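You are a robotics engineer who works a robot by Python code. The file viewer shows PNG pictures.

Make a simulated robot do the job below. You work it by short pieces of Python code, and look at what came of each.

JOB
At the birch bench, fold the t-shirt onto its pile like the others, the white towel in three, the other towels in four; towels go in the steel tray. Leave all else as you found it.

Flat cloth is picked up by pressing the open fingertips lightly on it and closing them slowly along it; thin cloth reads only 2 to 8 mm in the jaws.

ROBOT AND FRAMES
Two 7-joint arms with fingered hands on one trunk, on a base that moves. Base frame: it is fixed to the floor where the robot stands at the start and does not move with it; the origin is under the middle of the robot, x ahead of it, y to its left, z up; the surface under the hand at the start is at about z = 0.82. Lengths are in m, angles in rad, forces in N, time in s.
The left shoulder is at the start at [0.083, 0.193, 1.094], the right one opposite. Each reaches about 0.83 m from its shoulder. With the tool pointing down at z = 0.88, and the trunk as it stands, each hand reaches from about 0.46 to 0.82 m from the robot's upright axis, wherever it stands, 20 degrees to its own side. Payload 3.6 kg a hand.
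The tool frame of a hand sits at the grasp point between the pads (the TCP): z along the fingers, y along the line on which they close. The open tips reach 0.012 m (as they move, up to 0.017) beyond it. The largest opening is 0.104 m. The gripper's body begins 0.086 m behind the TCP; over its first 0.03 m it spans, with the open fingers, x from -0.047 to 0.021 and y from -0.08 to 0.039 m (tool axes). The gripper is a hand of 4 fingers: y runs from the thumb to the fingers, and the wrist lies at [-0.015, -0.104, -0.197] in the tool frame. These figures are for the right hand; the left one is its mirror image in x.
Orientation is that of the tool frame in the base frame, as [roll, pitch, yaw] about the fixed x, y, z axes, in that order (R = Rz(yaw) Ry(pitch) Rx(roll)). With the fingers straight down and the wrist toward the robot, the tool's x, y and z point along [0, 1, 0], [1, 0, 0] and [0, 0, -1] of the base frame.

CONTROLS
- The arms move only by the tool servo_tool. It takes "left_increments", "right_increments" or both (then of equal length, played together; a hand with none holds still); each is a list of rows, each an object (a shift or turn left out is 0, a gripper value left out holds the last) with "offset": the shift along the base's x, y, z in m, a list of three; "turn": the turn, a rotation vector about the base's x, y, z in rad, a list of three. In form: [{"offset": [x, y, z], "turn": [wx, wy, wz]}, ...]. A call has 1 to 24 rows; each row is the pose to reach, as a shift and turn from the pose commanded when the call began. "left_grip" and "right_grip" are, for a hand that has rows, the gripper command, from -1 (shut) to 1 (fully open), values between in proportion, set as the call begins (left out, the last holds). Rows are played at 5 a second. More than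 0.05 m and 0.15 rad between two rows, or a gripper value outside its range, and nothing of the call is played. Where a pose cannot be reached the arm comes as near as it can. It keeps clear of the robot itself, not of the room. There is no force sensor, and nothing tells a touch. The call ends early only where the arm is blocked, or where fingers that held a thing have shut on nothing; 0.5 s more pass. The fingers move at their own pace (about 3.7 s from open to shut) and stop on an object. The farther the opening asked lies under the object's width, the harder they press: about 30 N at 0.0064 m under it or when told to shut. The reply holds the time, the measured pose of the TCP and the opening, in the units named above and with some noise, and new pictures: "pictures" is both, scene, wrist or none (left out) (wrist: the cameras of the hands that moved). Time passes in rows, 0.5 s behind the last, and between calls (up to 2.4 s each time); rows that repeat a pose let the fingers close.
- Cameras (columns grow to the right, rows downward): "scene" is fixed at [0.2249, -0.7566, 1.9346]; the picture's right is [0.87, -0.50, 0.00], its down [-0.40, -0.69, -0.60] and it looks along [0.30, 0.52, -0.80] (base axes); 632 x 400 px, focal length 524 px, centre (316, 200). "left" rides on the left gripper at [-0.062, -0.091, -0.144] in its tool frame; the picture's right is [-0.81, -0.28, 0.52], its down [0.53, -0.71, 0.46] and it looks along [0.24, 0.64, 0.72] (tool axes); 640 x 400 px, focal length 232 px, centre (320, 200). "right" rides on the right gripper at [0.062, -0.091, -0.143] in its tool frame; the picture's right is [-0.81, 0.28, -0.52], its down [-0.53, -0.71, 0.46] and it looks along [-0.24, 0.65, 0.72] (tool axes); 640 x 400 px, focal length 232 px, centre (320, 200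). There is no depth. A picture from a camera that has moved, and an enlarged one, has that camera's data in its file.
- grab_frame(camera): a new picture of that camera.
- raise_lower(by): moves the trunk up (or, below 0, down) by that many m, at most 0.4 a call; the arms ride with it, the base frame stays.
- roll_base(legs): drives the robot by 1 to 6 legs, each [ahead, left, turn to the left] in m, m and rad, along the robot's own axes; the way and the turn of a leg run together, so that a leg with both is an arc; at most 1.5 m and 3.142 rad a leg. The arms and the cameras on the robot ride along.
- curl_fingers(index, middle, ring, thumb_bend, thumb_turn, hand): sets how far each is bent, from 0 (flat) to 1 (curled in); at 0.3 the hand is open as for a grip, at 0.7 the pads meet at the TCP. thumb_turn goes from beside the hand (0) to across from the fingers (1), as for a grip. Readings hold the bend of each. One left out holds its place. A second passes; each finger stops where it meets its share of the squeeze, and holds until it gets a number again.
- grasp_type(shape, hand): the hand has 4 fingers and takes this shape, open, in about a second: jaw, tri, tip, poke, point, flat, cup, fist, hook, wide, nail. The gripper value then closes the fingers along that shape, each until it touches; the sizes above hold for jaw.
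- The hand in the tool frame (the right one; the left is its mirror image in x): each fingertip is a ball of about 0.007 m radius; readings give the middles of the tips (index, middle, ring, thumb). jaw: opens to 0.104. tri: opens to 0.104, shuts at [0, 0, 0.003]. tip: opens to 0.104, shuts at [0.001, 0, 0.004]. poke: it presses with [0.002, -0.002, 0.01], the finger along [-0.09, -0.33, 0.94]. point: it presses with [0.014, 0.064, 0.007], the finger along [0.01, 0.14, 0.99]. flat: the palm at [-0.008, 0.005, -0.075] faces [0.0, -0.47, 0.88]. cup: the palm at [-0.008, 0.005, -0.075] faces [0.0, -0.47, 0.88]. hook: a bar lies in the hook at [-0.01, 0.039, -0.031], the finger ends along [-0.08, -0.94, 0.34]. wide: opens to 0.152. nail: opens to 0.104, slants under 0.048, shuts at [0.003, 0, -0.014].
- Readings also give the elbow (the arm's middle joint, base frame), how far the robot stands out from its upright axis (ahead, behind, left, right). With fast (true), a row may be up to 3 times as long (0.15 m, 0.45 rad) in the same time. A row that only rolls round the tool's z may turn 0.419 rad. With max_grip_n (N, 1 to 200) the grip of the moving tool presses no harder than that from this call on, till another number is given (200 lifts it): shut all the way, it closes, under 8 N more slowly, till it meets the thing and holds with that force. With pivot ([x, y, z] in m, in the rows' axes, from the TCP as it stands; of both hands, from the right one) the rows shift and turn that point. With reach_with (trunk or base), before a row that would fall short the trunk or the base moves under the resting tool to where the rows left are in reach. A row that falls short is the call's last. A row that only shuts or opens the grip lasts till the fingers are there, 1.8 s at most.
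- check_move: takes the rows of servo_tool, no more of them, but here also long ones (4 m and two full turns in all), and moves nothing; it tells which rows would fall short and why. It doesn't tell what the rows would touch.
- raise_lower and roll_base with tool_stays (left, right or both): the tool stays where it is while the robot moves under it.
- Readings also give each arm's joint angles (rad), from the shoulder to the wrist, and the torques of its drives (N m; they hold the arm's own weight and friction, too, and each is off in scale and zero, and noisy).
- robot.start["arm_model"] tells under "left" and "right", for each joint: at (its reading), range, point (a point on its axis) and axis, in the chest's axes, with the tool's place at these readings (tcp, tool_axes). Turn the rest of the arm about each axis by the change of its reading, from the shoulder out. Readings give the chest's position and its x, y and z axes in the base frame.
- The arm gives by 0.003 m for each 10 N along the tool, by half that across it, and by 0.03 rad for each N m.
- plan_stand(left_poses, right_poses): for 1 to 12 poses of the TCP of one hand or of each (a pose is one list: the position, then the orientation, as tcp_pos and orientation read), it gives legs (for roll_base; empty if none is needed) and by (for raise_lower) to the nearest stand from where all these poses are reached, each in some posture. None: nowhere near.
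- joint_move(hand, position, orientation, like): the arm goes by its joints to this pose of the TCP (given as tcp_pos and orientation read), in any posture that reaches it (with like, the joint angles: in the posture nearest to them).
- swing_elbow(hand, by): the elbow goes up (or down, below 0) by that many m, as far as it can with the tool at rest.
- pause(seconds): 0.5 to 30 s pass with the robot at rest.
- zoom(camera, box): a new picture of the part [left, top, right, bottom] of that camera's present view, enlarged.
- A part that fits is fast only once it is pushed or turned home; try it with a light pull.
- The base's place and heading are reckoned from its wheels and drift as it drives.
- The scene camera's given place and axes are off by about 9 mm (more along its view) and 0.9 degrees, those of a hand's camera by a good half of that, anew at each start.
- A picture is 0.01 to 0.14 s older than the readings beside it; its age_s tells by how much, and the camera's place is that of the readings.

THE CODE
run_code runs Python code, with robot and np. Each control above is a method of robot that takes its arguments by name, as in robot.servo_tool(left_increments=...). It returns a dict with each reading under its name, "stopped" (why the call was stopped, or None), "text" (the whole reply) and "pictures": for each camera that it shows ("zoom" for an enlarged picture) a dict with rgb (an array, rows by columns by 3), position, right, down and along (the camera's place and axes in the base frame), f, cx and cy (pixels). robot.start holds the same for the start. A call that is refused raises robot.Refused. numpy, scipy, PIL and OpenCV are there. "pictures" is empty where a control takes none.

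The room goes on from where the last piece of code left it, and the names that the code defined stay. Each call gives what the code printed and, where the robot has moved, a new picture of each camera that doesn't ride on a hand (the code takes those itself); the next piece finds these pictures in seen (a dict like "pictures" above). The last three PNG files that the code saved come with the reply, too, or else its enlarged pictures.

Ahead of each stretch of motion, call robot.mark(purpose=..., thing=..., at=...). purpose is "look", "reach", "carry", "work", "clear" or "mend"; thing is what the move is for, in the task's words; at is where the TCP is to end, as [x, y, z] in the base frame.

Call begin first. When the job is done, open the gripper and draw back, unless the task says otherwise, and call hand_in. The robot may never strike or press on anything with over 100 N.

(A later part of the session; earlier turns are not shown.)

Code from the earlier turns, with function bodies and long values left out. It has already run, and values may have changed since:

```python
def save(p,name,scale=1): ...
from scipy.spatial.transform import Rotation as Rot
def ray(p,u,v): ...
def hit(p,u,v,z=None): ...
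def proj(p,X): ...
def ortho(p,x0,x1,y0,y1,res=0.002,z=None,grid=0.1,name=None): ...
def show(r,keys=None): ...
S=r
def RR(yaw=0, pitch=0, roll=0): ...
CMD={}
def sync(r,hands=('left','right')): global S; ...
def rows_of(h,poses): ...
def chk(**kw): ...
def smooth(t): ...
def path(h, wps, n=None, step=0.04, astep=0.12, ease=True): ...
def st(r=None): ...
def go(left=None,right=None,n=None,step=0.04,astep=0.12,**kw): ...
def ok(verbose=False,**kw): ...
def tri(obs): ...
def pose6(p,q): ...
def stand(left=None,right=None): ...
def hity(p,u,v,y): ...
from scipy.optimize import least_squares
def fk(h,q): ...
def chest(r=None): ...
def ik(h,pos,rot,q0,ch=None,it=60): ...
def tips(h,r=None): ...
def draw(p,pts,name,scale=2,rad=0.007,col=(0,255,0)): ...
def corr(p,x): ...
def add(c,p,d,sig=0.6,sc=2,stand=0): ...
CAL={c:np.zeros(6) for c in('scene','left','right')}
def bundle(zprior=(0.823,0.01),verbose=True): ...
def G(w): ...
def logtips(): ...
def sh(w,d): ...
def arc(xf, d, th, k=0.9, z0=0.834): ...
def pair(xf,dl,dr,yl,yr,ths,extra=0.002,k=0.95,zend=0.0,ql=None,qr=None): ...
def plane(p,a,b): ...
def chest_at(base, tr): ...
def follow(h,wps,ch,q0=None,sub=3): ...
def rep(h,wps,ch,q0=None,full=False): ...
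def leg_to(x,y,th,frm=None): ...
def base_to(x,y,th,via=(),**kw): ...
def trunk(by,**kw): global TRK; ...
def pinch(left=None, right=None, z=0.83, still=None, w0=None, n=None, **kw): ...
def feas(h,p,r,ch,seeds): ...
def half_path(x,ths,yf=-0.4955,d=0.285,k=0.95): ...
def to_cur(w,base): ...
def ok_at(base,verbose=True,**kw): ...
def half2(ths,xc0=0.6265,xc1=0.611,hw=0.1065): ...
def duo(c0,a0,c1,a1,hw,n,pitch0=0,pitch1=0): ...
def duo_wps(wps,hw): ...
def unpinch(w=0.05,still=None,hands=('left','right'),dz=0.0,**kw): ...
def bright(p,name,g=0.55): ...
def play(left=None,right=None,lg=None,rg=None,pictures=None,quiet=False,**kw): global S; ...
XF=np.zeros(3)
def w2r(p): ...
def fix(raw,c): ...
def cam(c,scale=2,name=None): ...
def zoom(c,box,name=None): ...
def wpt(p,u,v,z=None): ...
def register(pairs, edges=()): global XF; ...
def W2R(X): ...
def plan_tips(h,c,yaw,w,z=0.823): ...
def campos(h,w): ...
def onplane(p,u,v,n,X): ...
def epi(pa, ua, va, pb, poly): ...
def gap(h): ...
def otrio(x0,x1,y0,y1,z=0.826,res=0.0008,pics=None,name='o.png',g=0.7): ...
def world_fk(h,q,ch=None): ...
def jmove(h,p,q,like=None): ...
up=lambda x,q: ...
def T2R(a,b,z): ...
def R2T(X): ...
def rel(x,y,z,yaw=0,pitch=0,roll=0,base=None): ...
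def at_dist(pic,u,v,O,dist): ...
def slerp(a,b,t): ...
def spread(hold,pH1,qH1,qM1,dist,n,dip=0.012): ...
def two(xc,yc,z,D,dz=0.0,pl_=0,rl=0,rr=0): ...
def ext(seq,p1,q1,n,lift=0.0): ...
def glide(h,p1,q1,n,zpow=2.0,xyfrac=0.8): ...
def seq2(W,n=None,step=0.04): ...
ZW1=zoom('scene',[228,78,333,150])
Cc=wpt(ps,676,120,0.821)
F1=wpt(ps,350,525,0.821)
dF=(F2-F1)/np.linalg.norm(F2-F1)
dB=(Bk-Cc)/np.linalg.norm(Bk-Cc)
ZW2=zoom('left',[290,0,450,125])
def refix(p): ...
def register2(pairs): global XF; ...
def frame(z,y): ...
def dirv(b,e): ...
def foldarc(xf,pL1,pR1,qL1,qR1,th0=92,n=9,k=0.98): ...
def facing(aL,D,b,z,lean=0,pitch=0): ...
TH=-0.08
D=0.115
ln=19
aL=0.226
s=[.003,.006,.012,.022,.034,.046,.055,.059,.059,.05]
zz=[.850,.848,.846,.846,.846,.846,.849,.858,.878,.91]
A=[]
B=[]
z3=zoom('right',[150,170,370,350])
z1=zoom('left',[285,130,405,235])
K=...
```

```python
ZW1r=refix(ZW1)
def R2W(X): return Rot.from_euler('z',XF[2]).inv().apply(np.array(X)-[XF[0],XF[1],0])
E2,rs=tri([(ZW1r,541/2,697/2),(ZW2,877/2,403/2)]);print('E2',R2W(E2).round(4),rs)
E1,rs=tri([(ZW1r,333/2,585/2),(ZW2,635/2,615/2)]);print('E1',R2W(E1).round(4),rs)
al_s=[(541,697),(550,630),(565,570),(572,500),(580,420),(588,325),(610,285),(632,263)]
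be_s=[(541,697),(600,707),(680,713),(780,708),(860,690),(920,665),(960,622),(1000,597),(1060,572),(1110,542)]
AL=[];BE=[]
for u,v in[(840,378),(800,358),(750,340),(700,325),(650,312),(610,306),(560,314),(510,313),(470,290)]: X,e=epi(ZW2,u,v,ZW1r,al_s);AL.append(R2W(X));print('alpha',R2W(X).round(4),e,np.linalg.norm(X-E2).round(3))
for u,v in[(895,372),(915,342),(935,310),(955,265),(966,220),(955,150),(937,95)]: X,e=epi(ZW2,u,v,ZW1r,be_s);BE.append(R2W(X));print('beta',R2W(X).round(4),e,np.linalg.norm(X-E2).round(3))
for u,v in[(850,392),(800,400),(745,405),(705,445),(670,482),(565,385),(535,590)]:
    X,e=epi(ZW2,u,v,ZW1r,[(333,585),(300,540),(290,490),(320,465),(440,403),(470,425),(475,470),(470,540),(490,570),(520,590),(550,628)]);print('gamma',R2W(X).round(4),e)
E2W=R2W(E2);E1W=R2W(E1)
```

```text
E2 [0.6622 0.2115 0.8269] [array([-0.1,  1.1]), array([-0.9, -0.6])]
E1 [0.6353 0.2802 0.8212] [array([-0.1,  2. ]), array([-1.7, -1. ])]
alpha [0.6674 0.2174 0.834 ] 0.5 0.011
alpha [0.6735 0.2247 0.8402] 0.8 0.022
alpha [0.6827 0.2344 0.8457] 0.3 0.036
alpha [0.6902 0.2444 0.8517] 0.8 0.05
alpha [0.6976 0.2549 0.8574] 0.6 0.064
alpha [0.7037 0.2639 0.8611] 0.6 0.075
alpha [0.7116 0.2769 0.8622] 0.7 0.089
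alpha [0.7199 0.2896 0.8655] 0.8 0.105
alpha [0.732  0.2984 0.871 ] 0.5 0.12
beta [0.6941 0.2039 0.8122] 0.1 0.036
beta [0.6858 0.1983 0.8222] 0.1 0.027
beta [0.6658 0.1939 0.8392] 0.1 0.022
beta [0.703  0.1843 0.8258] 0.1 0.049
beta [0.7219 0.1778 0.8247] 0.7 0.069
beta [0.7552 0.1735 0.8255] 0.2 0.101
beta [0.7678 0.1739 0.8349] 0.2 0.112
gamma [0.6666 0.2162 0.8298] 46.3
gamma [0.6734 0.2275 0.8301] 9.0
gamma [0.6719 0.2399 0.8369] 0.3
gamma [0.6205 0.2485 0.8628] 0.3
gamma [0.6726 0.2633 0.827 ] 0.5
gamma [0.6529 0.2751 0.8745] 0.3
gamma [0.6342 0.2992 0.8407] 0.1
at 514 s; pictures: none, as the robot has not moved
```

```python
robot.mark(purpose='reach',thing='white towel',at=[0.71,0.18,0.84])
r=base_to(0.045,-0.21,-0.05)
pl=cam('left',2,'a.png');pr=cam('right',2,'b.png');ps=cam('scene',0); zs=zoom('scene',[230,120,470,320],'c.png')
```

```text
left [0.5381, -0.0911, 1.0] err mm [0. 0. 0.] ang 0.000 w 0.0355 elbow [0.316, 0.23, 1.215]
right [0.6248, -0.3067, 0.9998] err mm [0. 0. 0.] ang 0.000 w 0.036 elbow [0.35, -0.573, 1.166]
t 524.9 base [0.0581, -0.204, -0.093] chest [0.0922, -0.2106, 1.234]
took 11.0
at 525 s; pictures: scene, a.png, b.png, c.png
```

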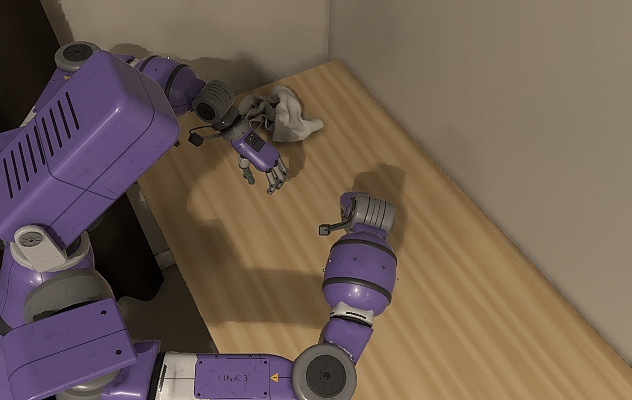

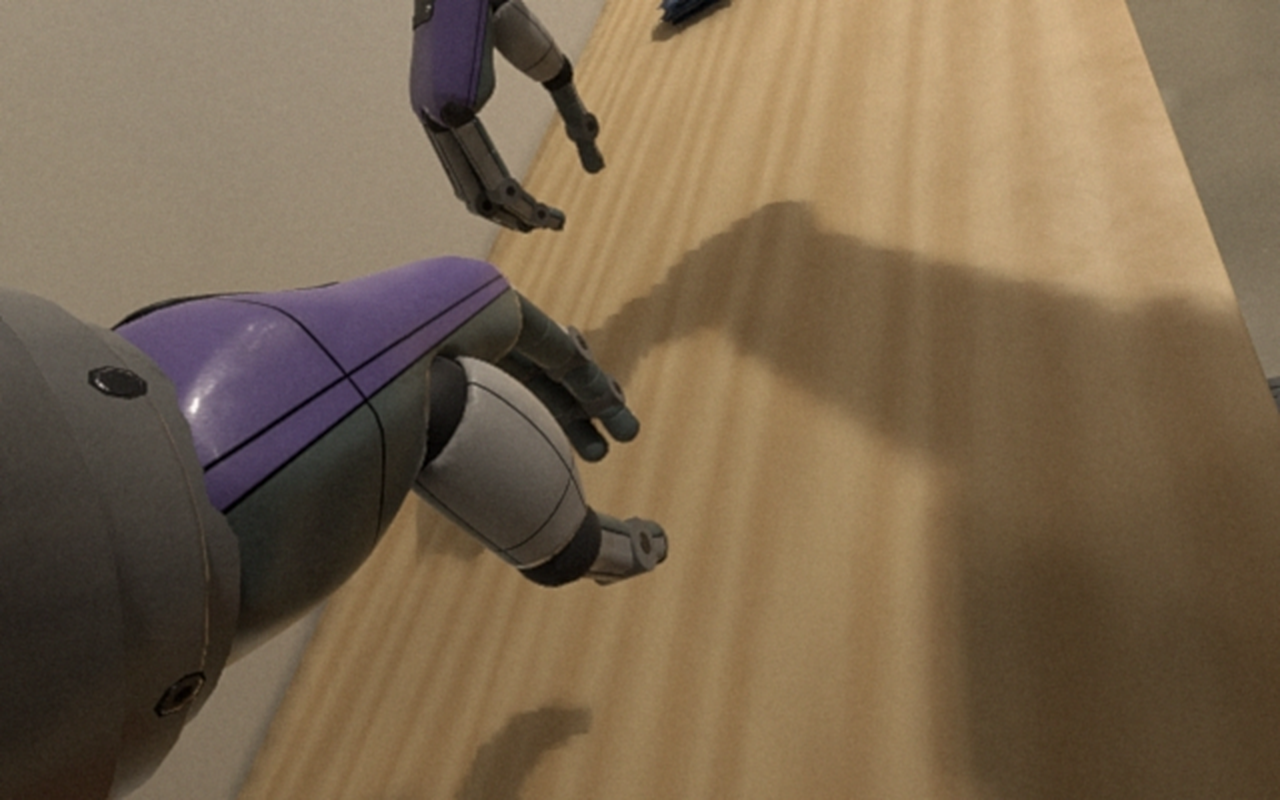

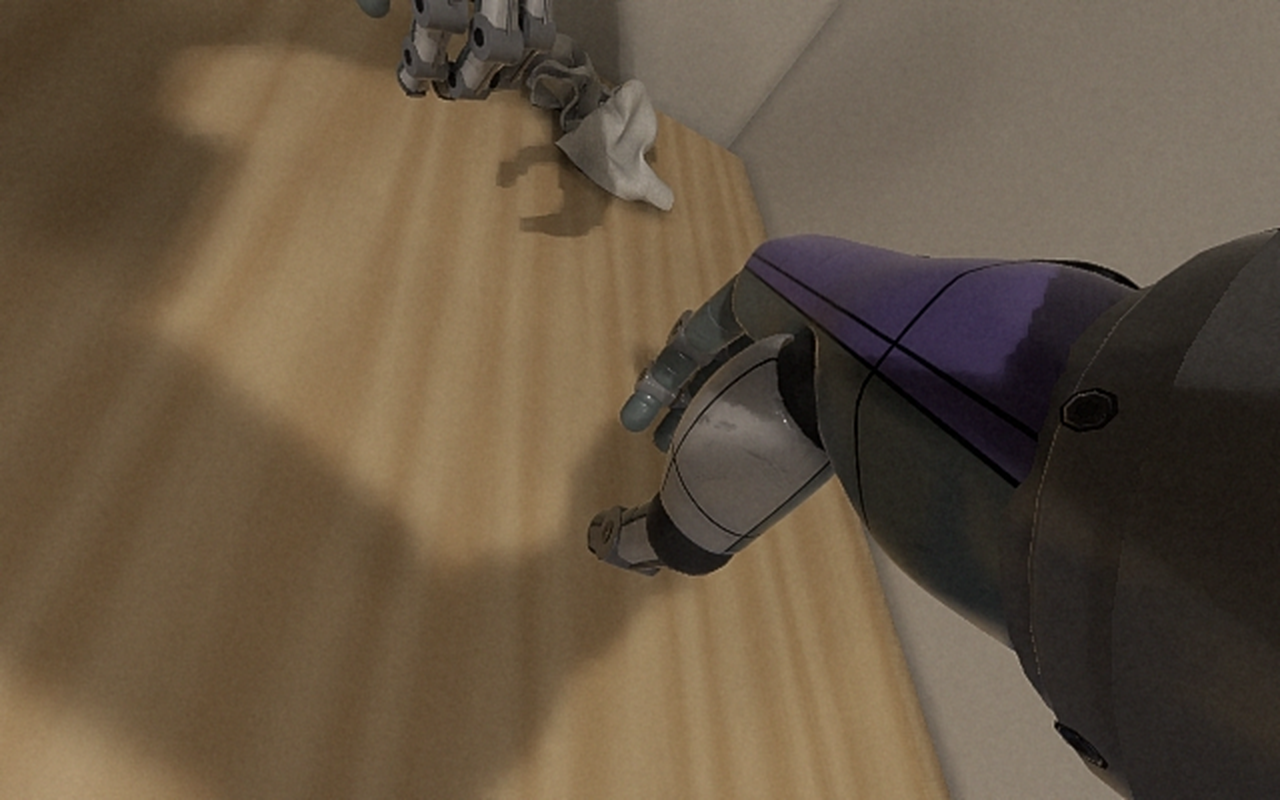

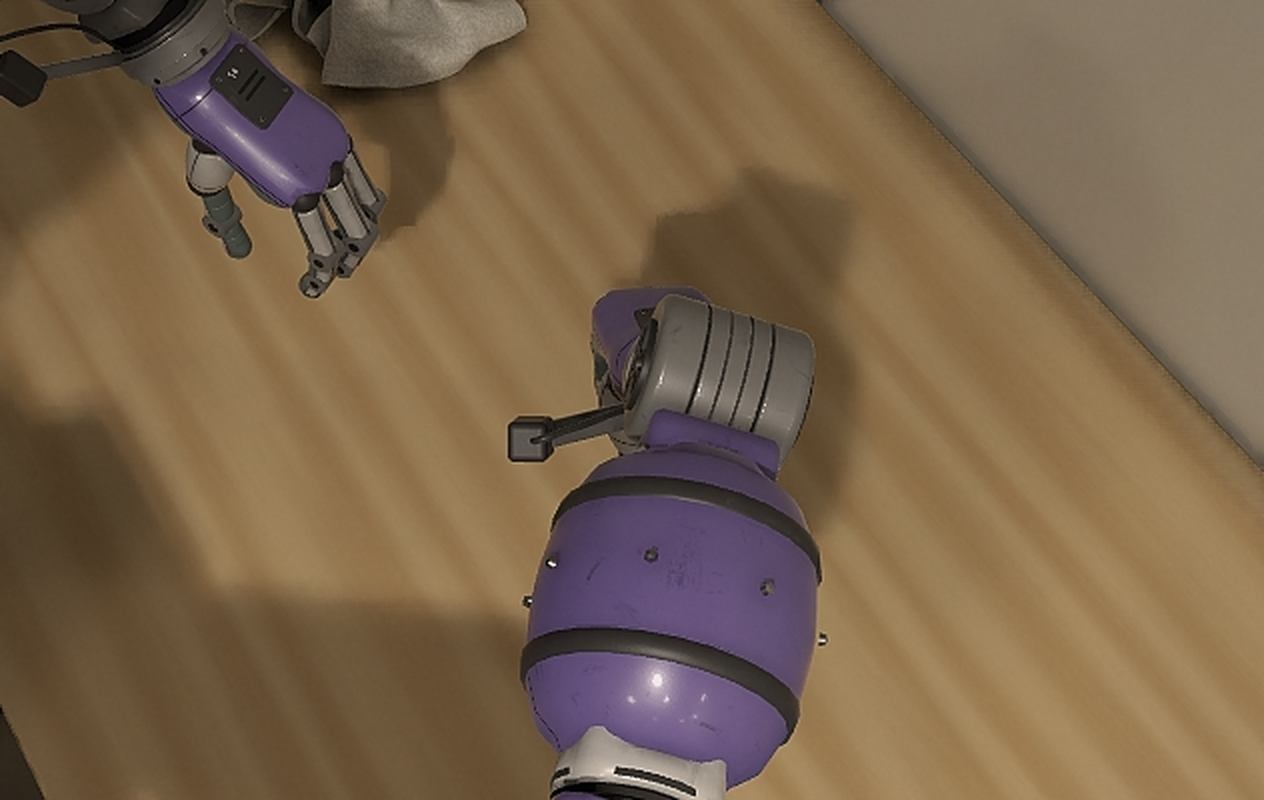

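```python
def regall(rs=(),wh=(),edges=()):
    global XF
    def res(x):
        Rz=Rot.from_euler('z',x[2]); t=np.array([x[0],x[1],0]); r=[]
        for X,p,u,v in rs:
            c=corr(p['raw'],CAL['scene']); r+=list((proj(c,Rz.inv().apply(np.array(X)-t))[0]-[u/2,v/2])*524/c['f'])
        for W_,p,u,v in wh: r+=list((proj(p,Rz.apply(W_)+t)[0]-[u/2,v/2])*232/p['f']*0.7)
        for W_,D_,p,u,v in edges:
            uv,_=proj(p,Rz.apply(np.array([W_,W_+0.2*D_]))+t); d=uv[1]-uv[0]; d/=np.linalg.norm(d)
            r.append(0.4*(d[0]*(v/2-uv[0][1])-d[1]*(u/2-uv[0][0])))
        return np.array(r)
    s=least_squares(res,XF,x_scale=0.01); XF=s.x; print('XF',XF.round(4),s.fun.round(1))
TLp=tips('left')
regall([(TLp[3],zs,238,246),(TLp[0],zs,311,285)],[(E2W,pr,556,144),(Cc,pr,738,157)],[(F1,dF,pl,1127,2),(F1,dF,pl,1270,378),(Cc,dB,pr,946,795),(Cc,dB,pl,604,2),(Cc,dB,pl,238,798)])
print('base world',R2W([0.0581,-0.204,0]),-0.093-XF[2],'E2',W2R(E2W))
z3=zoom('right',[250,10,350,115]); bright(z3,'a.png',0.7)
```

```text
XF [ 0.0371 -0.0008 -0.0809] [-0.3  0.1 -0.6  0.4 -1.  -0.4  1.   0.1 -0.  -0.7  0.7  0.4  0.2]
base world [ 0.0373147  -0.20081779  0.        ] -0.012098380404503756 E2 [0.71426266 0.15645581 0.8269    ]
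at 525 s; pictures: a.png
```

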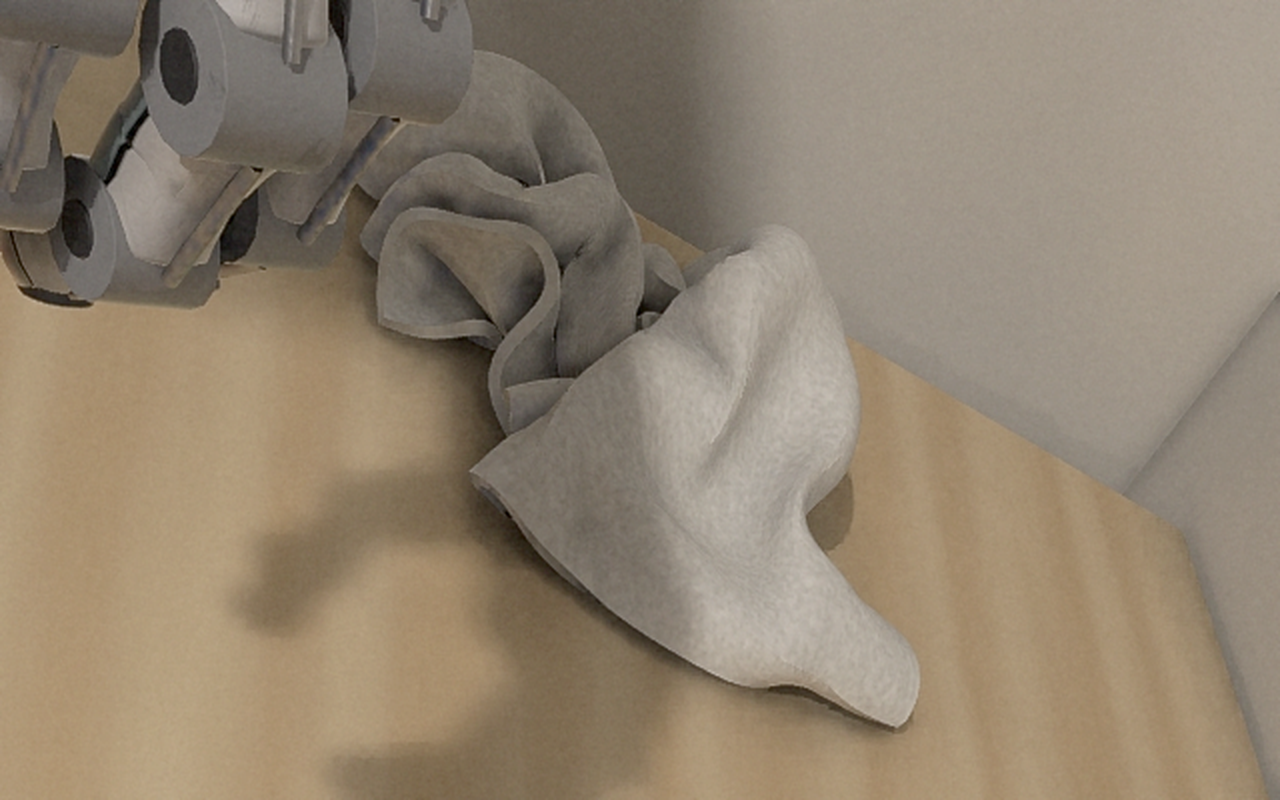

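```python
ZW1r=refix(ZW1);ZW3=z3
E2,rs=tri([(ZW1r,541/2,697/2),(z3,471/2,471/2)]);print(E2,rs)
for u,v in[(500,503),(540,555),(580,590),(650,640)]: print('beta',epi(z3,u,v,ZW1r,be_s))
for u,v in[(500,443),(545,415),(580,375),(635,335)]: print('alpha',epi(z3,u,v,ZW1r,al_s))
for u,v in[(505,425),(493,380),(508,390),(570,378)]: print('gamma',epi(z3,u,v,ZW1r,[(475,470),(470,540),(490,570),(520,590),(550,628)]),epi(z3,u,v,ZW1r,[(505,565),(530,520),(567,485)]))
qa=RR(-28,45); zt=qa.apply([0,0,1]); print(zt)
pre=np.array([0.665,0.195,0.915])
A=path('left',[((0.58,0.06,0.99),RR(-48,22)),(pre,qa)],step=0.04,astep=0.13)+[(np.array([0.735,0.165,0.845]),qa)]
print(rep('left',A,chest(),full=True))
```

```text
[0.7163 0.1577 0.8264] [array([ 2. , -1.2]), array([-2. , -0.4])]
beta (array([0.7242, 0.1432, 0.8294]), 0.3)
beta (array([0.7415, 0.1402, 0.82  ]), 0.6)
beta (array([0.7548, 0.1323, 0.8189]), 0.8)
beta (array([0.7785, 0.1217, 0.8184]), 0.6)
alpha (array([0.7276, 0.1728, 0.8298]), 0.2)
alpha (array([0.7422, 0.1872, 0.8359]), 0.3)
alpha (array([0.7497, 0.1946, 0.8484]), 0.3)
alpha (array([0.7719, 0.2237, 0.8528]), 0.1)
gamma (array([0.7663, 0.2794, 0.7746]), 0.3) (array([0.7455, 0.2233, 0.8068]), 0.2)
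gamma (array([0.7248, 0.1927, 0.8364]), 0.2) (array([0.7263, 0.1969, 0.8341]), 10.7)
gamma (array([0.7151, 0.1509, 0.8586]), 0.2) (array([0.7341, 0.203 , 0.8297]), 0.3)
gamma (array([0.7678, 0.247 , 0.8183]), 62.1) (array([0.7519, 0.2066, 0.8398]), 0.4)
[ 0.62433823 -0.33196653 -0.70710678]
    [ 0.55 -0.06  1.  ] 0.000 [ 1.85  1.23 -1.57  1.98  1.65 -0.76 -0.25] [0.28 0.25 1.21]
    [ 0.56 -0.02  1.  ] 0.000 [ 1.8   1.33 -1.56  1.95  1.77 -0.65 -0.41] [0.25 0.27 1.21]
    [0.57 0.02 0.99] 0.000 [ 1.73  1.41 -1.54  1.89  1.97 -0.55 -0.64] [0.23 0.28 1.21]
    [0.58 0.05 0.99] 0.000 [ 1.65  1.47 -1.51  1.81  2.26 -0.49 -0.95] [0.21 0.28 1.21]
    [0.59 0.08 0.98] 0.000 [ 1.54  1.48 -1.48  1.71  2.61 -0.43 -1.31] [0.21 0.28 1.2 ]
    [0.61 0.11 0.96] 0.000 [ 1.08  1.44 -1.05  1.6   2.86 -0.43 -1.6 ] [0.21 0.28 1.18]
    [0.63 0.14 0.95] 0.000 [ 0.67  1.32 -0.58  1.46  2.86 -0.48 -1.68] [0.2  0.27 1.14]
    [0.65 0.17 0.93] 0.000 [ 0.6   1.18 -0.44  1.3   2.86 -0.56 -1.77] [0.21 0.26 1.11]
    [0.66 0.2  0.92] 0.000 [ 0.64  1.05 -0.36  1.09  2.86 -0.65 -1.86] [0.22 0.24 1.07]
    [0.74 0.16 0.84] 0.007 [ 1.25  0.6  -0.5   0.09  2.63 -1.05 -2.09] [0.34 0.14 1.06]
ok ok ok ok ok ok ok ok ok 0.007
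at 525 s; pictures: none, as the robot has not moved
```

```python
b=S['robot x, y, heading']
for tr in(0.127,0.08,0.04):
  ch=chest_at(b,tr);dz=tr-0.127
  for yw in(-15,-28):
    qa=RR(yw,45)
    keep=CMD['left'];CMD['left']=(keep[0]+[0,0,dz],keep[1])
    A=path('left',[((0.59,0.06,0.95),RR(-40,22)),(pre,qa)],step=0.04,astep=0.13)+[(np.array([0.70,0.175,0.87]),qa),(np.array([0.74,0.165,0.845]),qa)]
    CMD['left']=keep
    o=follow('left',A,ch);print(tr,yw,np.round([e for e,_,_ in o],3),np.round(o[-1][1],2),np.round(o[-1][2],2),'max elbow y',max(el[1] for _,_,el in o).round(2),np.round(ch[0],3))
print(W2R(np.array([0.2,0.38,1.0])))
```

```text
0.127 -15 [0. 0. 0. 0. 0. 0. 0. 0. 0. 0. 0.] [ 0.84  0.72 -0.34  0.84  2.72 -0.46 -1.99] [0.28 0.17 1.02] max elbow y 0.28 [ 0.094 -0.207  1.231]
0.127 -28 [0.    0.    0.    0.    0.    0.    0.    0.    0.    0.    0.004] [ 1.24  0.61 -0.51  0.13  2.64 -1.03 -2.07] [0.34 0.14 1.06] max elbow y 0.28 [ 0.094 -0.207  1.231]
0.08 -15 [0. 0. 0. 0. 0. 0. 0. 0. 0. 0. 0.] [ 0.82  0.86 -0.33  1.15  2.65 -0.29 -1.78] [0.26 0.2  0.98] max elbow y 0.29 [ 0.11  -0.209  1.183]
0.08 -28 [0. 0. 0. 0. 0. 0. 0. 0. 0. 0. 0.] [ 1.02  0.85 -0.45  0.83  2.65 -0.7  -1.81] [0.3  0.19 1.  ] max elbow y 0.29 [ 0.11  -0.209  1.183]
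0.04 -15 [0.    0.    0.    0.    0.    0.    0.    0.015 0.038 0.    0.   ] [ 2.19  1.09 -2.53  1.31  1.73  0.72  0.13] [0.34 0.23 1.12] max elbow y 0.29 [ 0.118 -0.21   1.143]
0.04 -28 [0.    0.    0.    0.    0.    0.    0.    0.025 0.05  0.096 0.108] [ 1.04  1.   -0.52  1.04  2.75 -0.59 -1.75] [0.28 0.22 0.98] max elbow y 0.29 [ 0.118 -0.21   1.143]
[0.26719105 0.36177092 1.        ]
at 525 s; pictures: none, as the robot has not moved
```

```python
qa=RR(-18,45);pre=np.array([0.665,0.172,0.90])
A=path('left',[((0.585,0.06,0.975),RR(-36,20)),(pre,qa)],step=0.04,astep=0.12)
print(rep('left',A,chest(),full=True))
if ok(True,left=A+[(np.array([0.70,0.168,0.87]),qa),(np.array([0.735,0.165,0.843]),qa)]):
    robot.mark(purpose='reach',thing='white towel',at=[0.735,0.165,0.843])
    r=play(A,lg=G(0.04)); print(S['left_joint angles'])
    pl=cam('left',0); bright(pl,'a.png',0.7)
    uv=proj(pl,E2)[0];print(uv*2); z1=zoom('left',[uv[0]-110,uv[1]-90,uv[0]+60,uv[1]+35]); bright(z1,'b.png',0.7)
```

```text
[ 0.55 -0.06  1.  ] 0.000 [ 1.86  1.21 -1.59  2.    1.57 -0.77 -0.14] [0.29 0.25 1.21]
    [ 0.56 -0.03  0.99] 0.000 [ 1.83  1.3  -1.59  2.    1.57 -0.67 -0.16] [0.26 0.26 1.21]
    [ 0.57 -0.    0.99] 0.000 [ 1.79  1.38 -1.6   1.98  1.58 -0.55 -0.19] [0.24 0.27 1.21]
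    [0.57 0.03 0.98] 0.000 [ 1.75  1.44 -1.61  1.95  1.63 -0.43 -0.24] [0.22 0.28 1.21]
    [0.58 0.06 0.98] 0.000 [ 1.71  1.49 -1.62  1.91  1.72 -0.31 -0.32] [0.21 0.28 1.21]
    [0.6  0.08 0.96] 0.000 [ 1.61  1.49 -1.61  1.84  2.02 -0.15 -0.64] [0.21 0.28 1.21]
    [0.62 0.1  0.95] 0.000 [ 1.    1.45 -1.03  1.75  2.83 -0.1  -1.51] [0.2  0.28 1.18]
    [0.63 0.13 0.93] 0.000 [ 0.51  1.3  -0.48  1.63  2.86 -0.15 -1.66] [0.19 0.27 1.13]
    [0.65 0.15 0.92] 0.000 [ 0.43  1.13 -0.3   1.5   2.85 -0.22 -1.78] [0.19 0.25 1.09]
    [0.66 0.17 0.9 ] 0.000 [ 0.45  0.97 -0.19  1.34  2.83 -0.32 -1.89] [0.19 0.23 1.05]
ok ok ok ok ok ok ok ok ok ok
left [0.665, 0.1727, 0.8999] err mm [ 0.   0.7 -0.1] ang 0.004 w 0.039 elbow [0.188, 0.22, 1.034]
right [0.6247, -0.3063, 1.0001] err mm [-0.1  0.4  0.3] ang 0.002 w 0.036 elbow [0.35, -0.573, 1.165]
t 528.0 base [0.058, -0.204, -0.093] chest [0.0922, -0.2102, 1.2336]
[0.44, 0.909, -0.101, 1.335, 2.581, -0.351, -1.703]
[721.81435794 561.84258882]
at 528 s; pictures: scene, a.png, b.png
```

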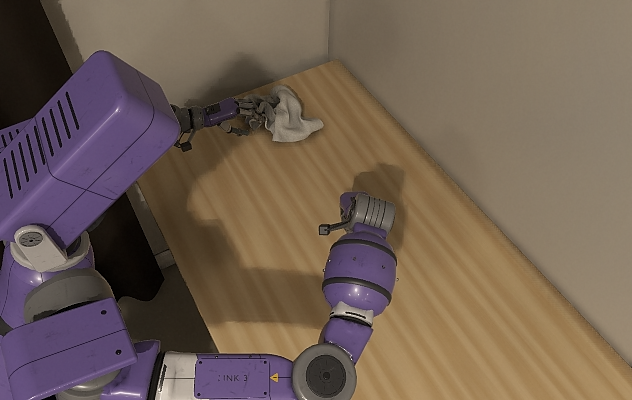

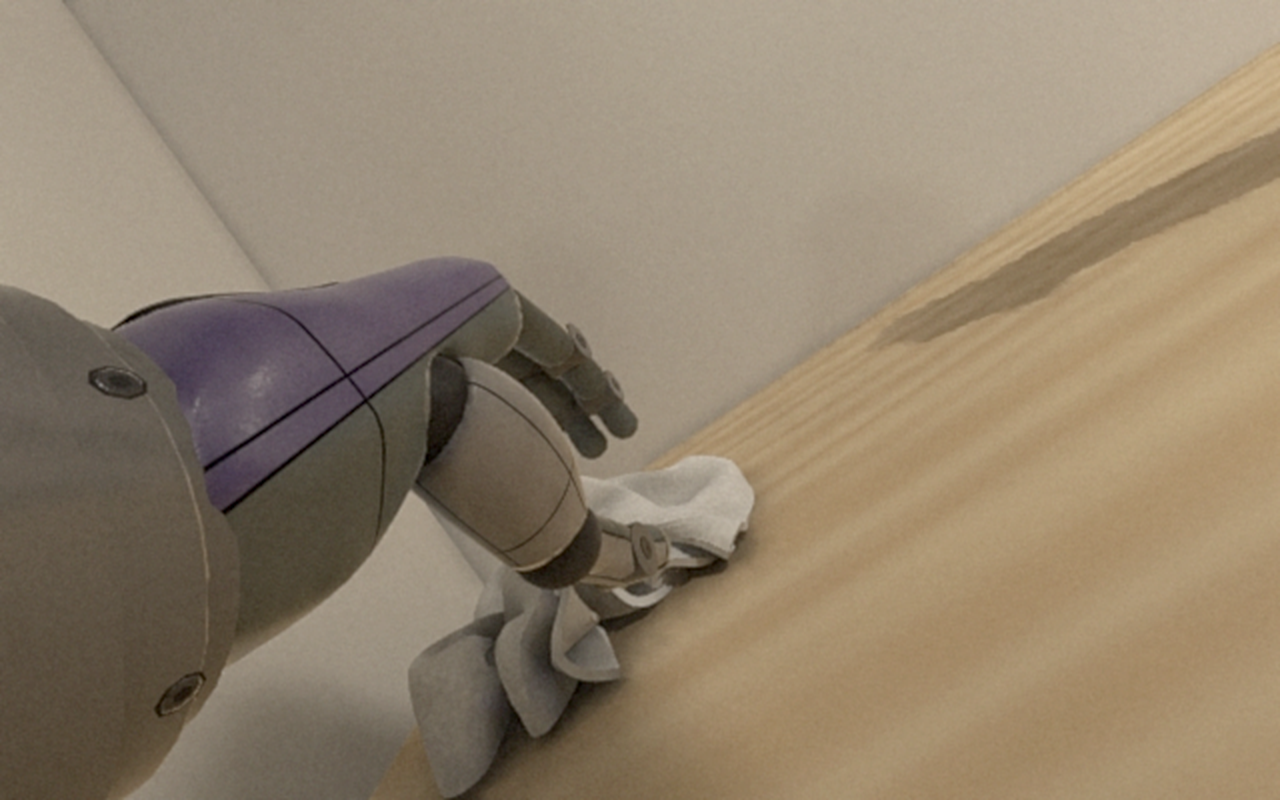

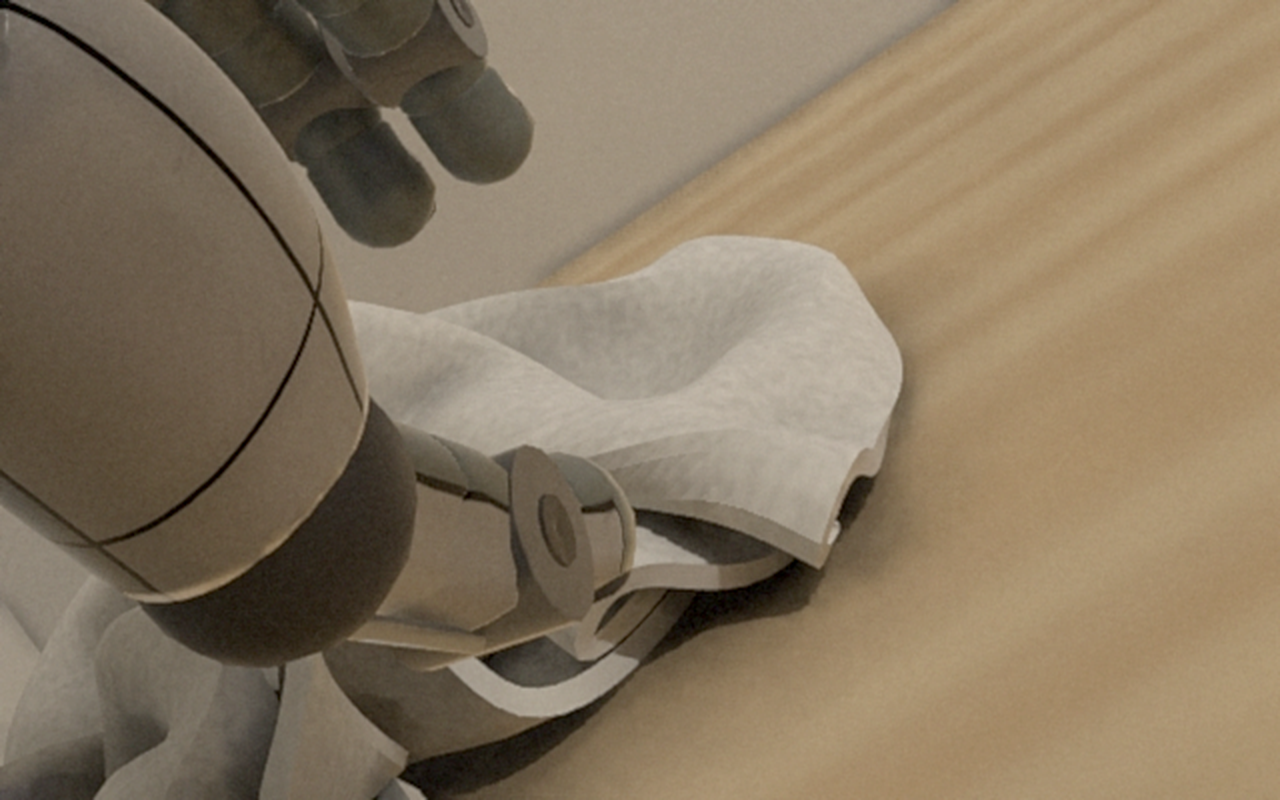

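```python
ZW4=z1
print('top corner',tri([(ZW1r,541/2,697/2),(z1,826/2,545/2)]),tri([(ZW3,471/2,471/2),(z1,826/2,545/2)]))
print('bottom corner',tri([(ZW1r,541/2,697/2),(z1,820/2,569/2)]))
for u,v in[(790,527),(750,510),(700,501),(640,498)]: print('alpha top',epi(z1,u,v,ZW1r,al_s))
for u,v in[(790,553),(750,535),(700,519),(640,510)]: print('alpha under',epi(z1,u,v,ZW1r,al_s))
for u,v in[(840,500),(855,460),(873,447),(890,405)]: print('beta top',epi(z1,u,v,ZW1r,be_s))
for u,v in[(783,553),(740,565),(690,566),(640,566)]: print('lower top',[hit(z1,u/2,v/2,z).round(3) for z in(0.827,0.832,0.837)])
z5=zoom('left',[uv[0]-32,uv[1]-25,uv[0]+22,uv[1]+14]); bright(z5,'a.png',0.5)
z6=zoom('scene',[255,118,300,148]); bright(z6,'b.png',0.6)
```

```text
top corner (array([0.7122, 0.1525, 0.8307]), [array([0.2, 2.2]), array([-3.7, -1.1])]) (array([0.7152, 0.1519, 0.8292]), [array([-0.9,  1.1]), array([-2.3, -1.6])])
bottom corner (array([0.7137, 0.1553, 0.8274]), [array([0.2, 2.2]), array([-3.6, -1.1])])
alpha top (array([0.7145, 0.1547, 0.8345]), 0.6)
alpha top (array([0.7181, 0.1583, 0.839 ]), 0.6)
alpha top (array([0.7234, 0.1641, 0.8429]), 0.3)
alpha top (array([0.7319, 0.1721, 0.8461]), 0.4)
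alpha under (array([0.7156, 0.157 , 0.8306]), 0.8)
alpha under (array([0.7193, 0.1605, 0.8352]), 0.8)
alpha under (array([0.724 , 0.1657, 0.8403]), 0.5)
alpha under (array([0.7323, 0.1732, 0.8443]), 0.2)
beta top (array([0.7213, 0.1452, 0.8303]), 0.0)
beta top (array([0.799 , 0.1314, 0.8019]), 0.1)
beta top (array([0.738 , 0.1339, 0.8273]), 0.2)
beta top (array([0.7673, 0.123 , 0.8199]), 2.0)
lower top [array([0.725, 0.158, 0.827]), array([0.714, 0.158, 0.832]), array([0.702, 0.158, 0.837])]
lower top [array([0.731, 0.165, 0.827]), array([0.72 , 0.165, 0.832]), array([0.708, 0.165, 0.837])]
lower top [array([0.743, 0.172, 0.827]), array([0.731, 0.172, 0.832]), array([0.719, 0.171, 0.837])]
lower top [array([0.757, 0.18 , 0.827]), array([0.744, 0.179, 0.832]), array([0.731, 0.178, 0.837])]
at 528 s; pictures: a.png, b.png
```

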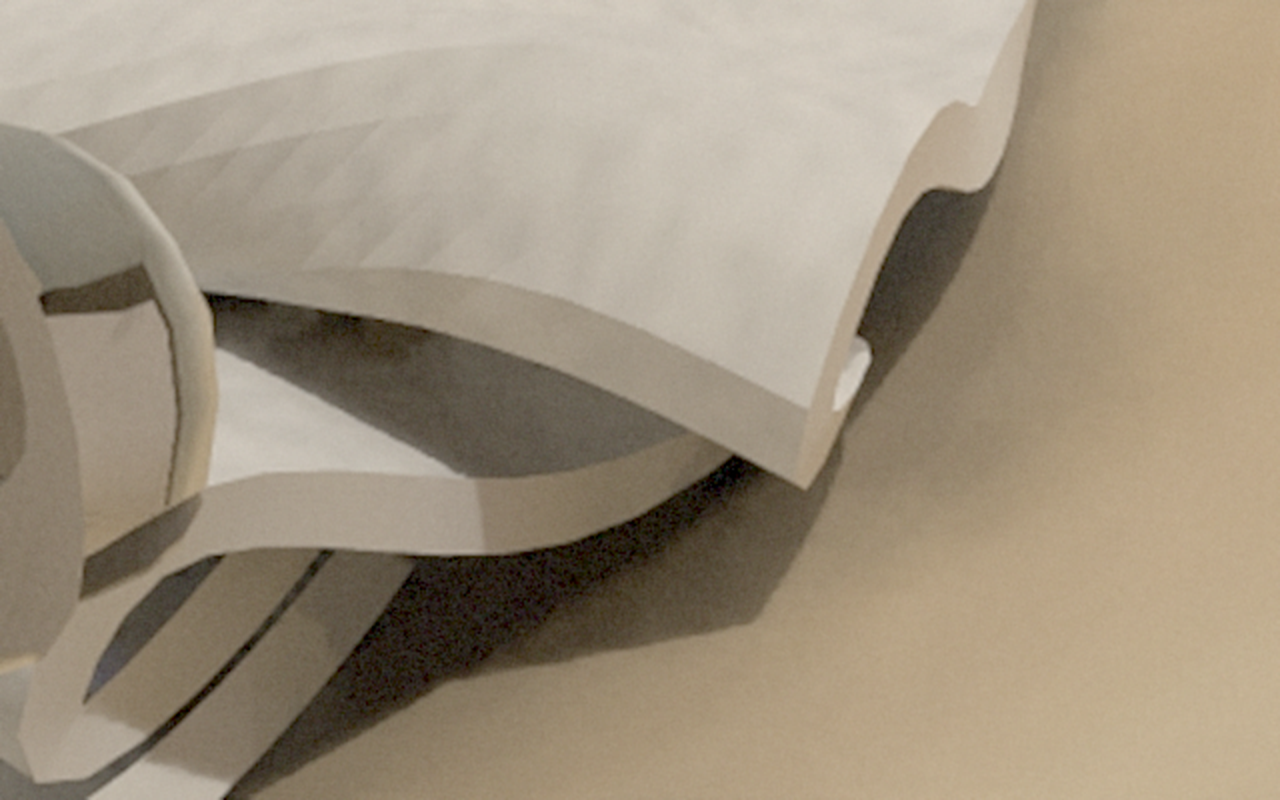

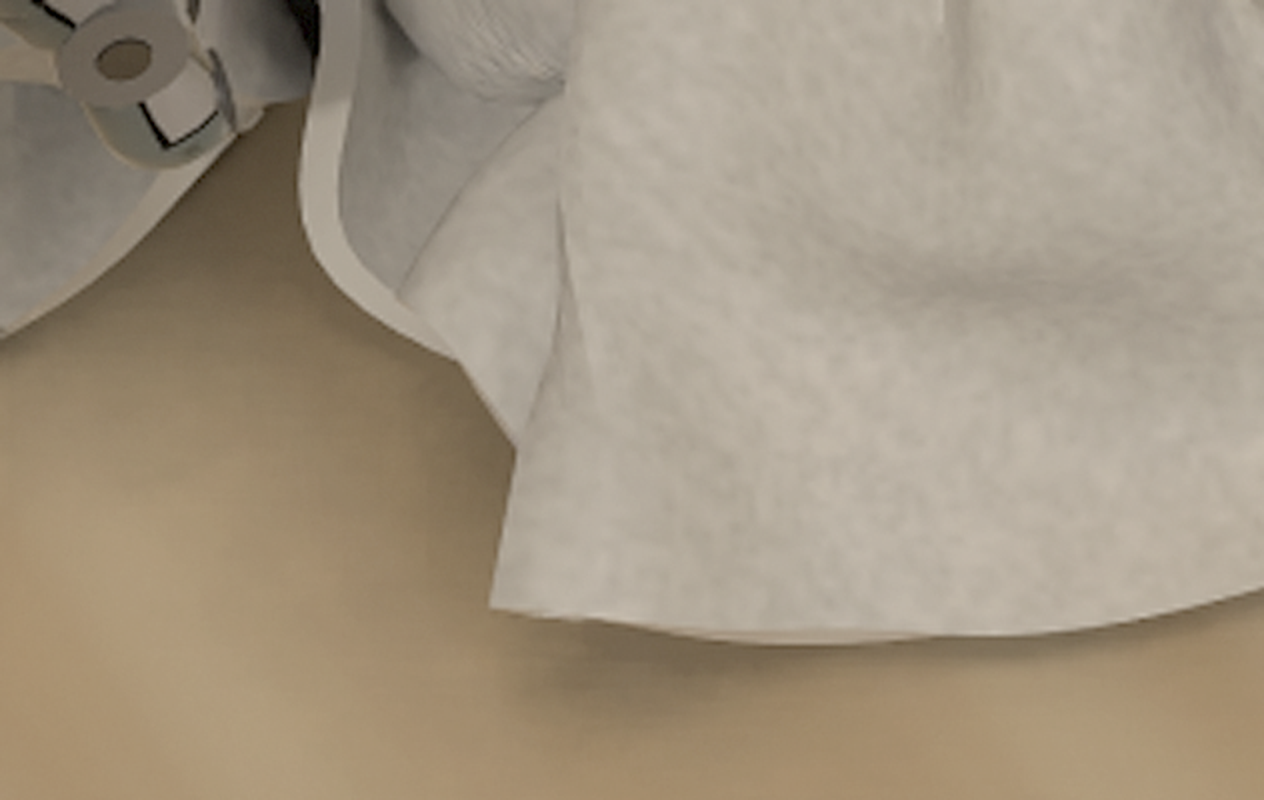

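```python
qa=CMD['left'][1]
def by_thumb(P,q=None,h='left'):
    q=q or CMD[h][1]; return (np.array(P,float)-q.apply(S[h+'_fingertips'][3]),q)
print(S['left_fingertips'],tips('left')[3])
A=[by_thumb(P) for P in[(0.663,0.177,0.866),(0.678,0.175,0.852),(0.692,0.172,0.839),(0.702,0.169,0.832),(0.708,0.166,0.830)]]
if ok(True,left=A):
    r=play(A); print(tips('left').round(4))
    z1=zoom('left',[270,190,420,320]); bright(z1,'a.png',0.55); z6=zoom('scene',[245,108,305,150]); bright(z6,'b.png',0.6); z3=zoom('right',[255,45,315,95]); bright(z3,'c.png',0.55)
```

```text
[[-0.006, 0.027, 0.0051], [0.0104, 0.0274, 0.004], [0.0275, 0.0286, -0.0003], [0.0005, -0.0278, 0.0034]] [0.64873174 0.17844849 0.87783309]
left [0.7241, 0.16, 0.852] err mm [-0.2 -0.2 -0.1] ang 0.002 w 0.039 elbow [0.263, 0.157, 1.006]
right [0.6248, -0.3063, 1.0] err mm [0.  0.4 0.2] ang 0.002 w 0.036 elbow [0.35, -0.573, 1.166]
t 529.6 base [0.0581, -0.204, -0.093] chest [0.0922, -0.2102, 1.2338]
[[0.7438 0.1473 0.8675]
 [0.7484 0.163  0.8685]
 [0.7517 0.18   0.8724]
 [0.7078 0.1658 0.8299]]
at 530 s; pictures: scene, a.png, b.png, c.png
```

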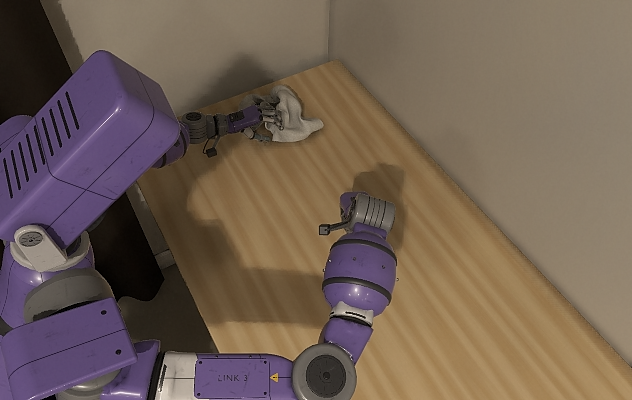

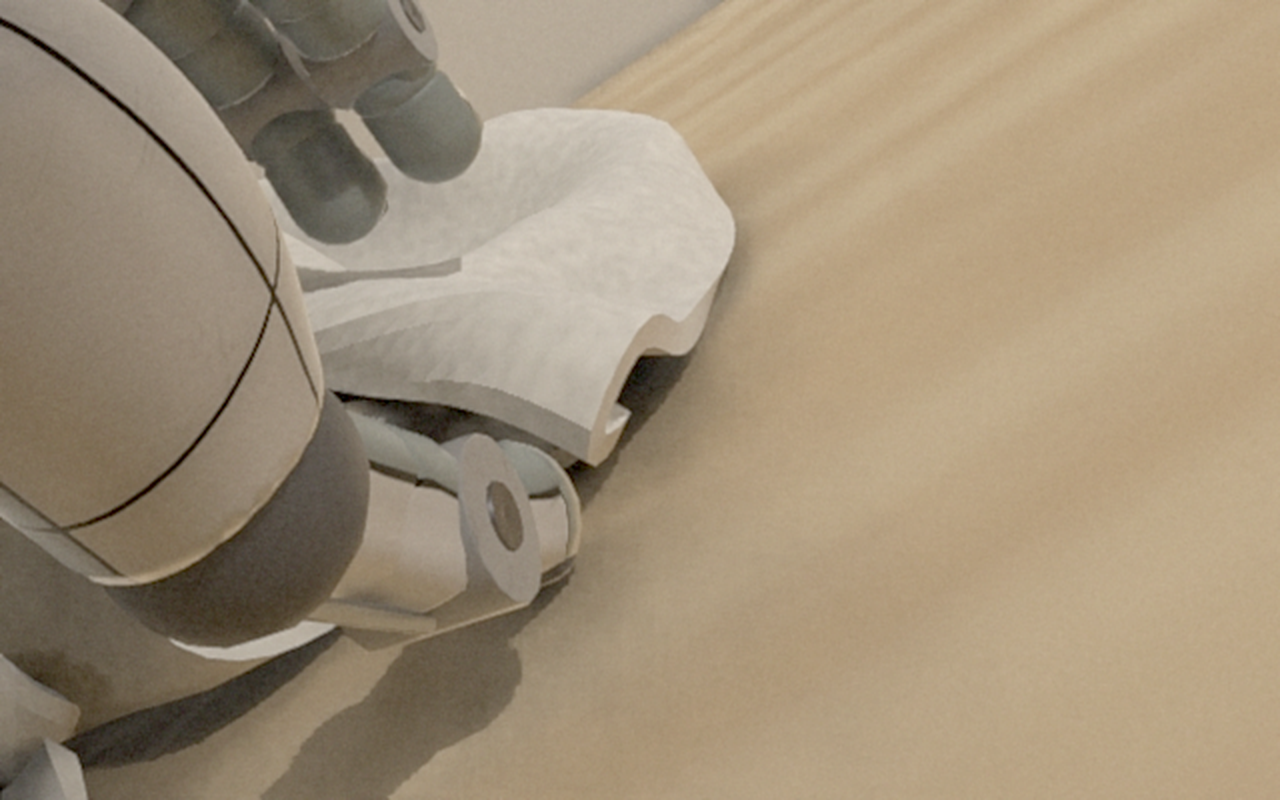

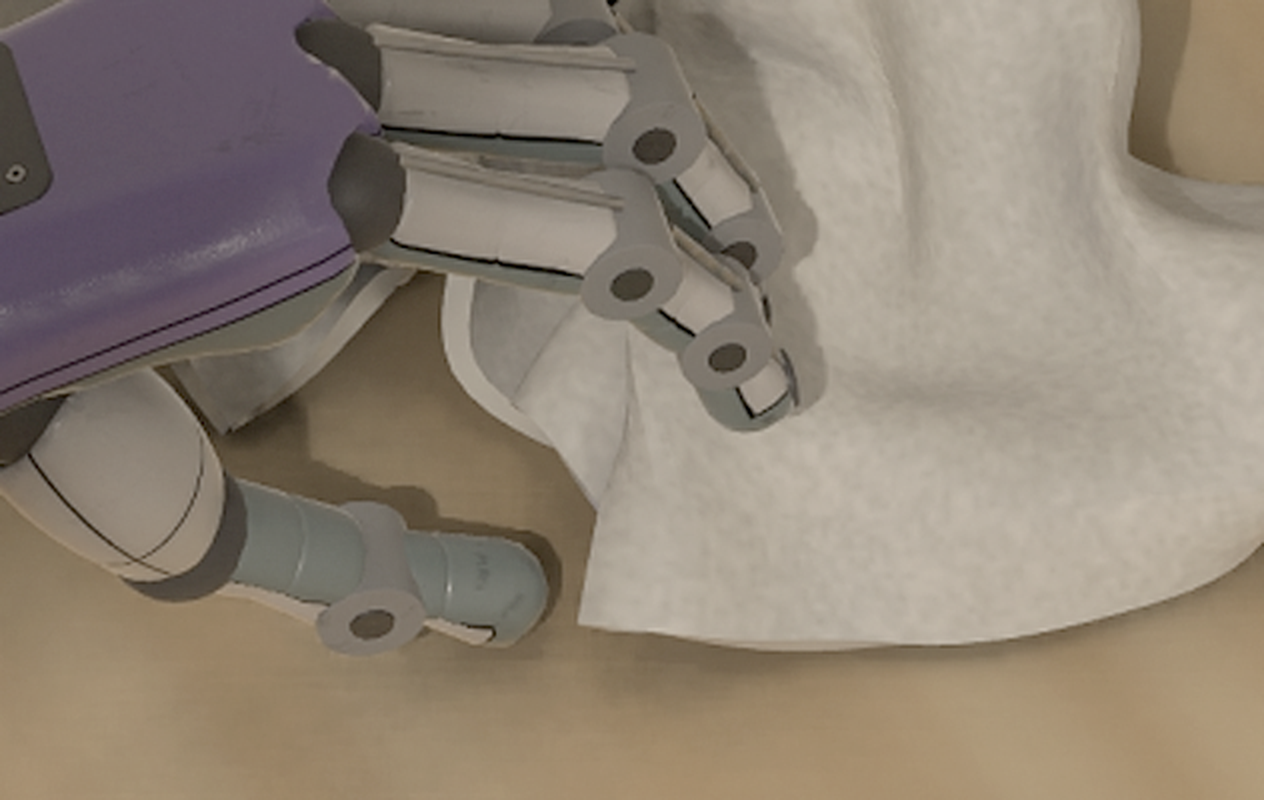

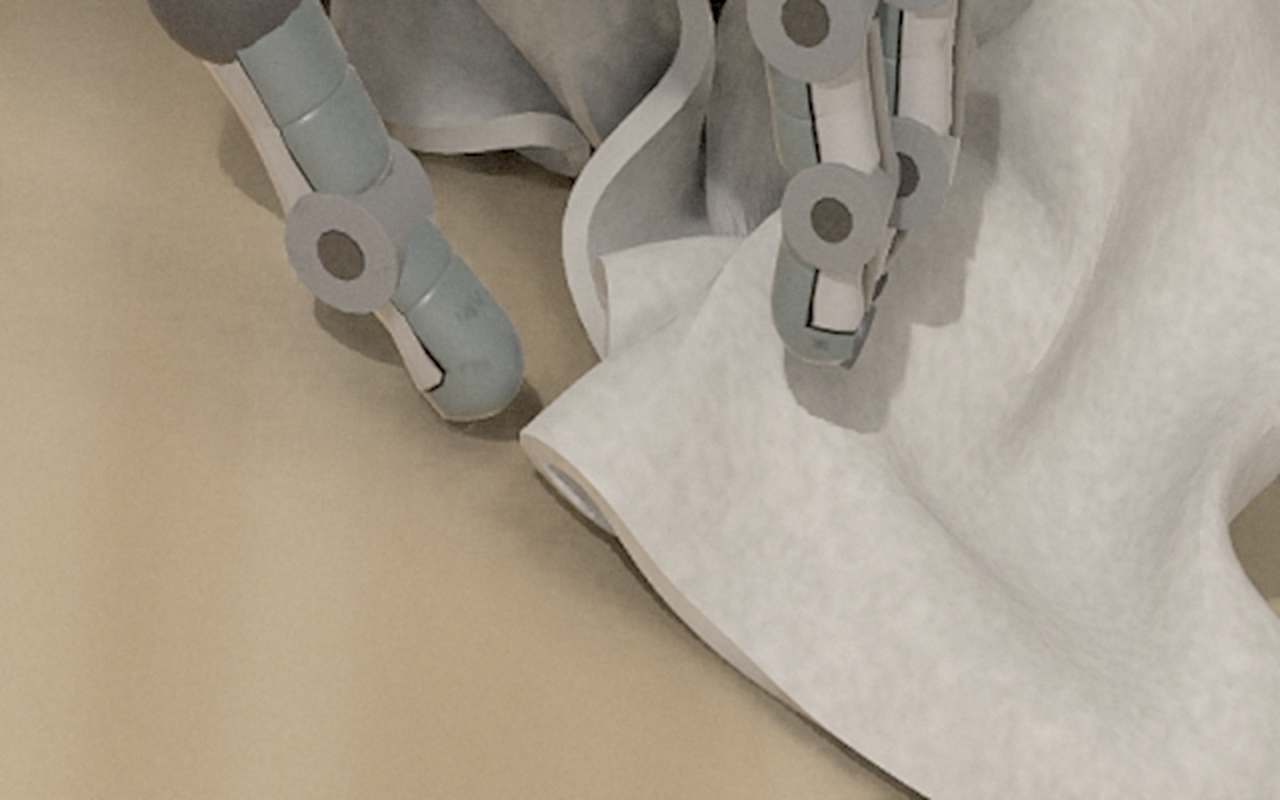

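```python
A=[by_thumb(P) for P in[(0.7135,0.166,0.8293),(0.7185,0.1645,0.8293),(0.7205,0.163,0.834),(0.7225,0.1615,0.839),(0.727,0.1595,0.842),(0.732,0.1575,0.844)]]
if ok(True,left=A):
    r=play(A); print(tips('left').round(4))
    z1=zoom('left',[270,190,420,320]); bright(z1,'a.png',0.55); z6=zoom('scene',[245,108,305,150]); bright(z6,'b.png',0.6); z3=zoom('right',[255,45,315,95]); bright(z3,'c.png',0.55)
```

```text
left [0.7481, 0.1523, 0.8662] err mm [-0.2  0.6  0.1] ang 0.004 w 0.039 elbow [0.285, 0.15, 1.015]
right [0.625, -0.3064, 0.9998] err mm [0.2 0.3 0. ] ang 0.002 w 0.036 elbow [0.35, -0.573, 1.166]
t 531.1 base [0.0581, -0.204, -0.093] chest [0.0924, -0.2103, 1.2338]
[[0.7678 0.1396 0.8817]
 [0.7724 0.1554 0.8827]
 [0.7757 0.1723 0.8865]
 [0.7318 0.158  0.8441]]
at 531 s; pictures: scene, a.png, b.png, c.png
```

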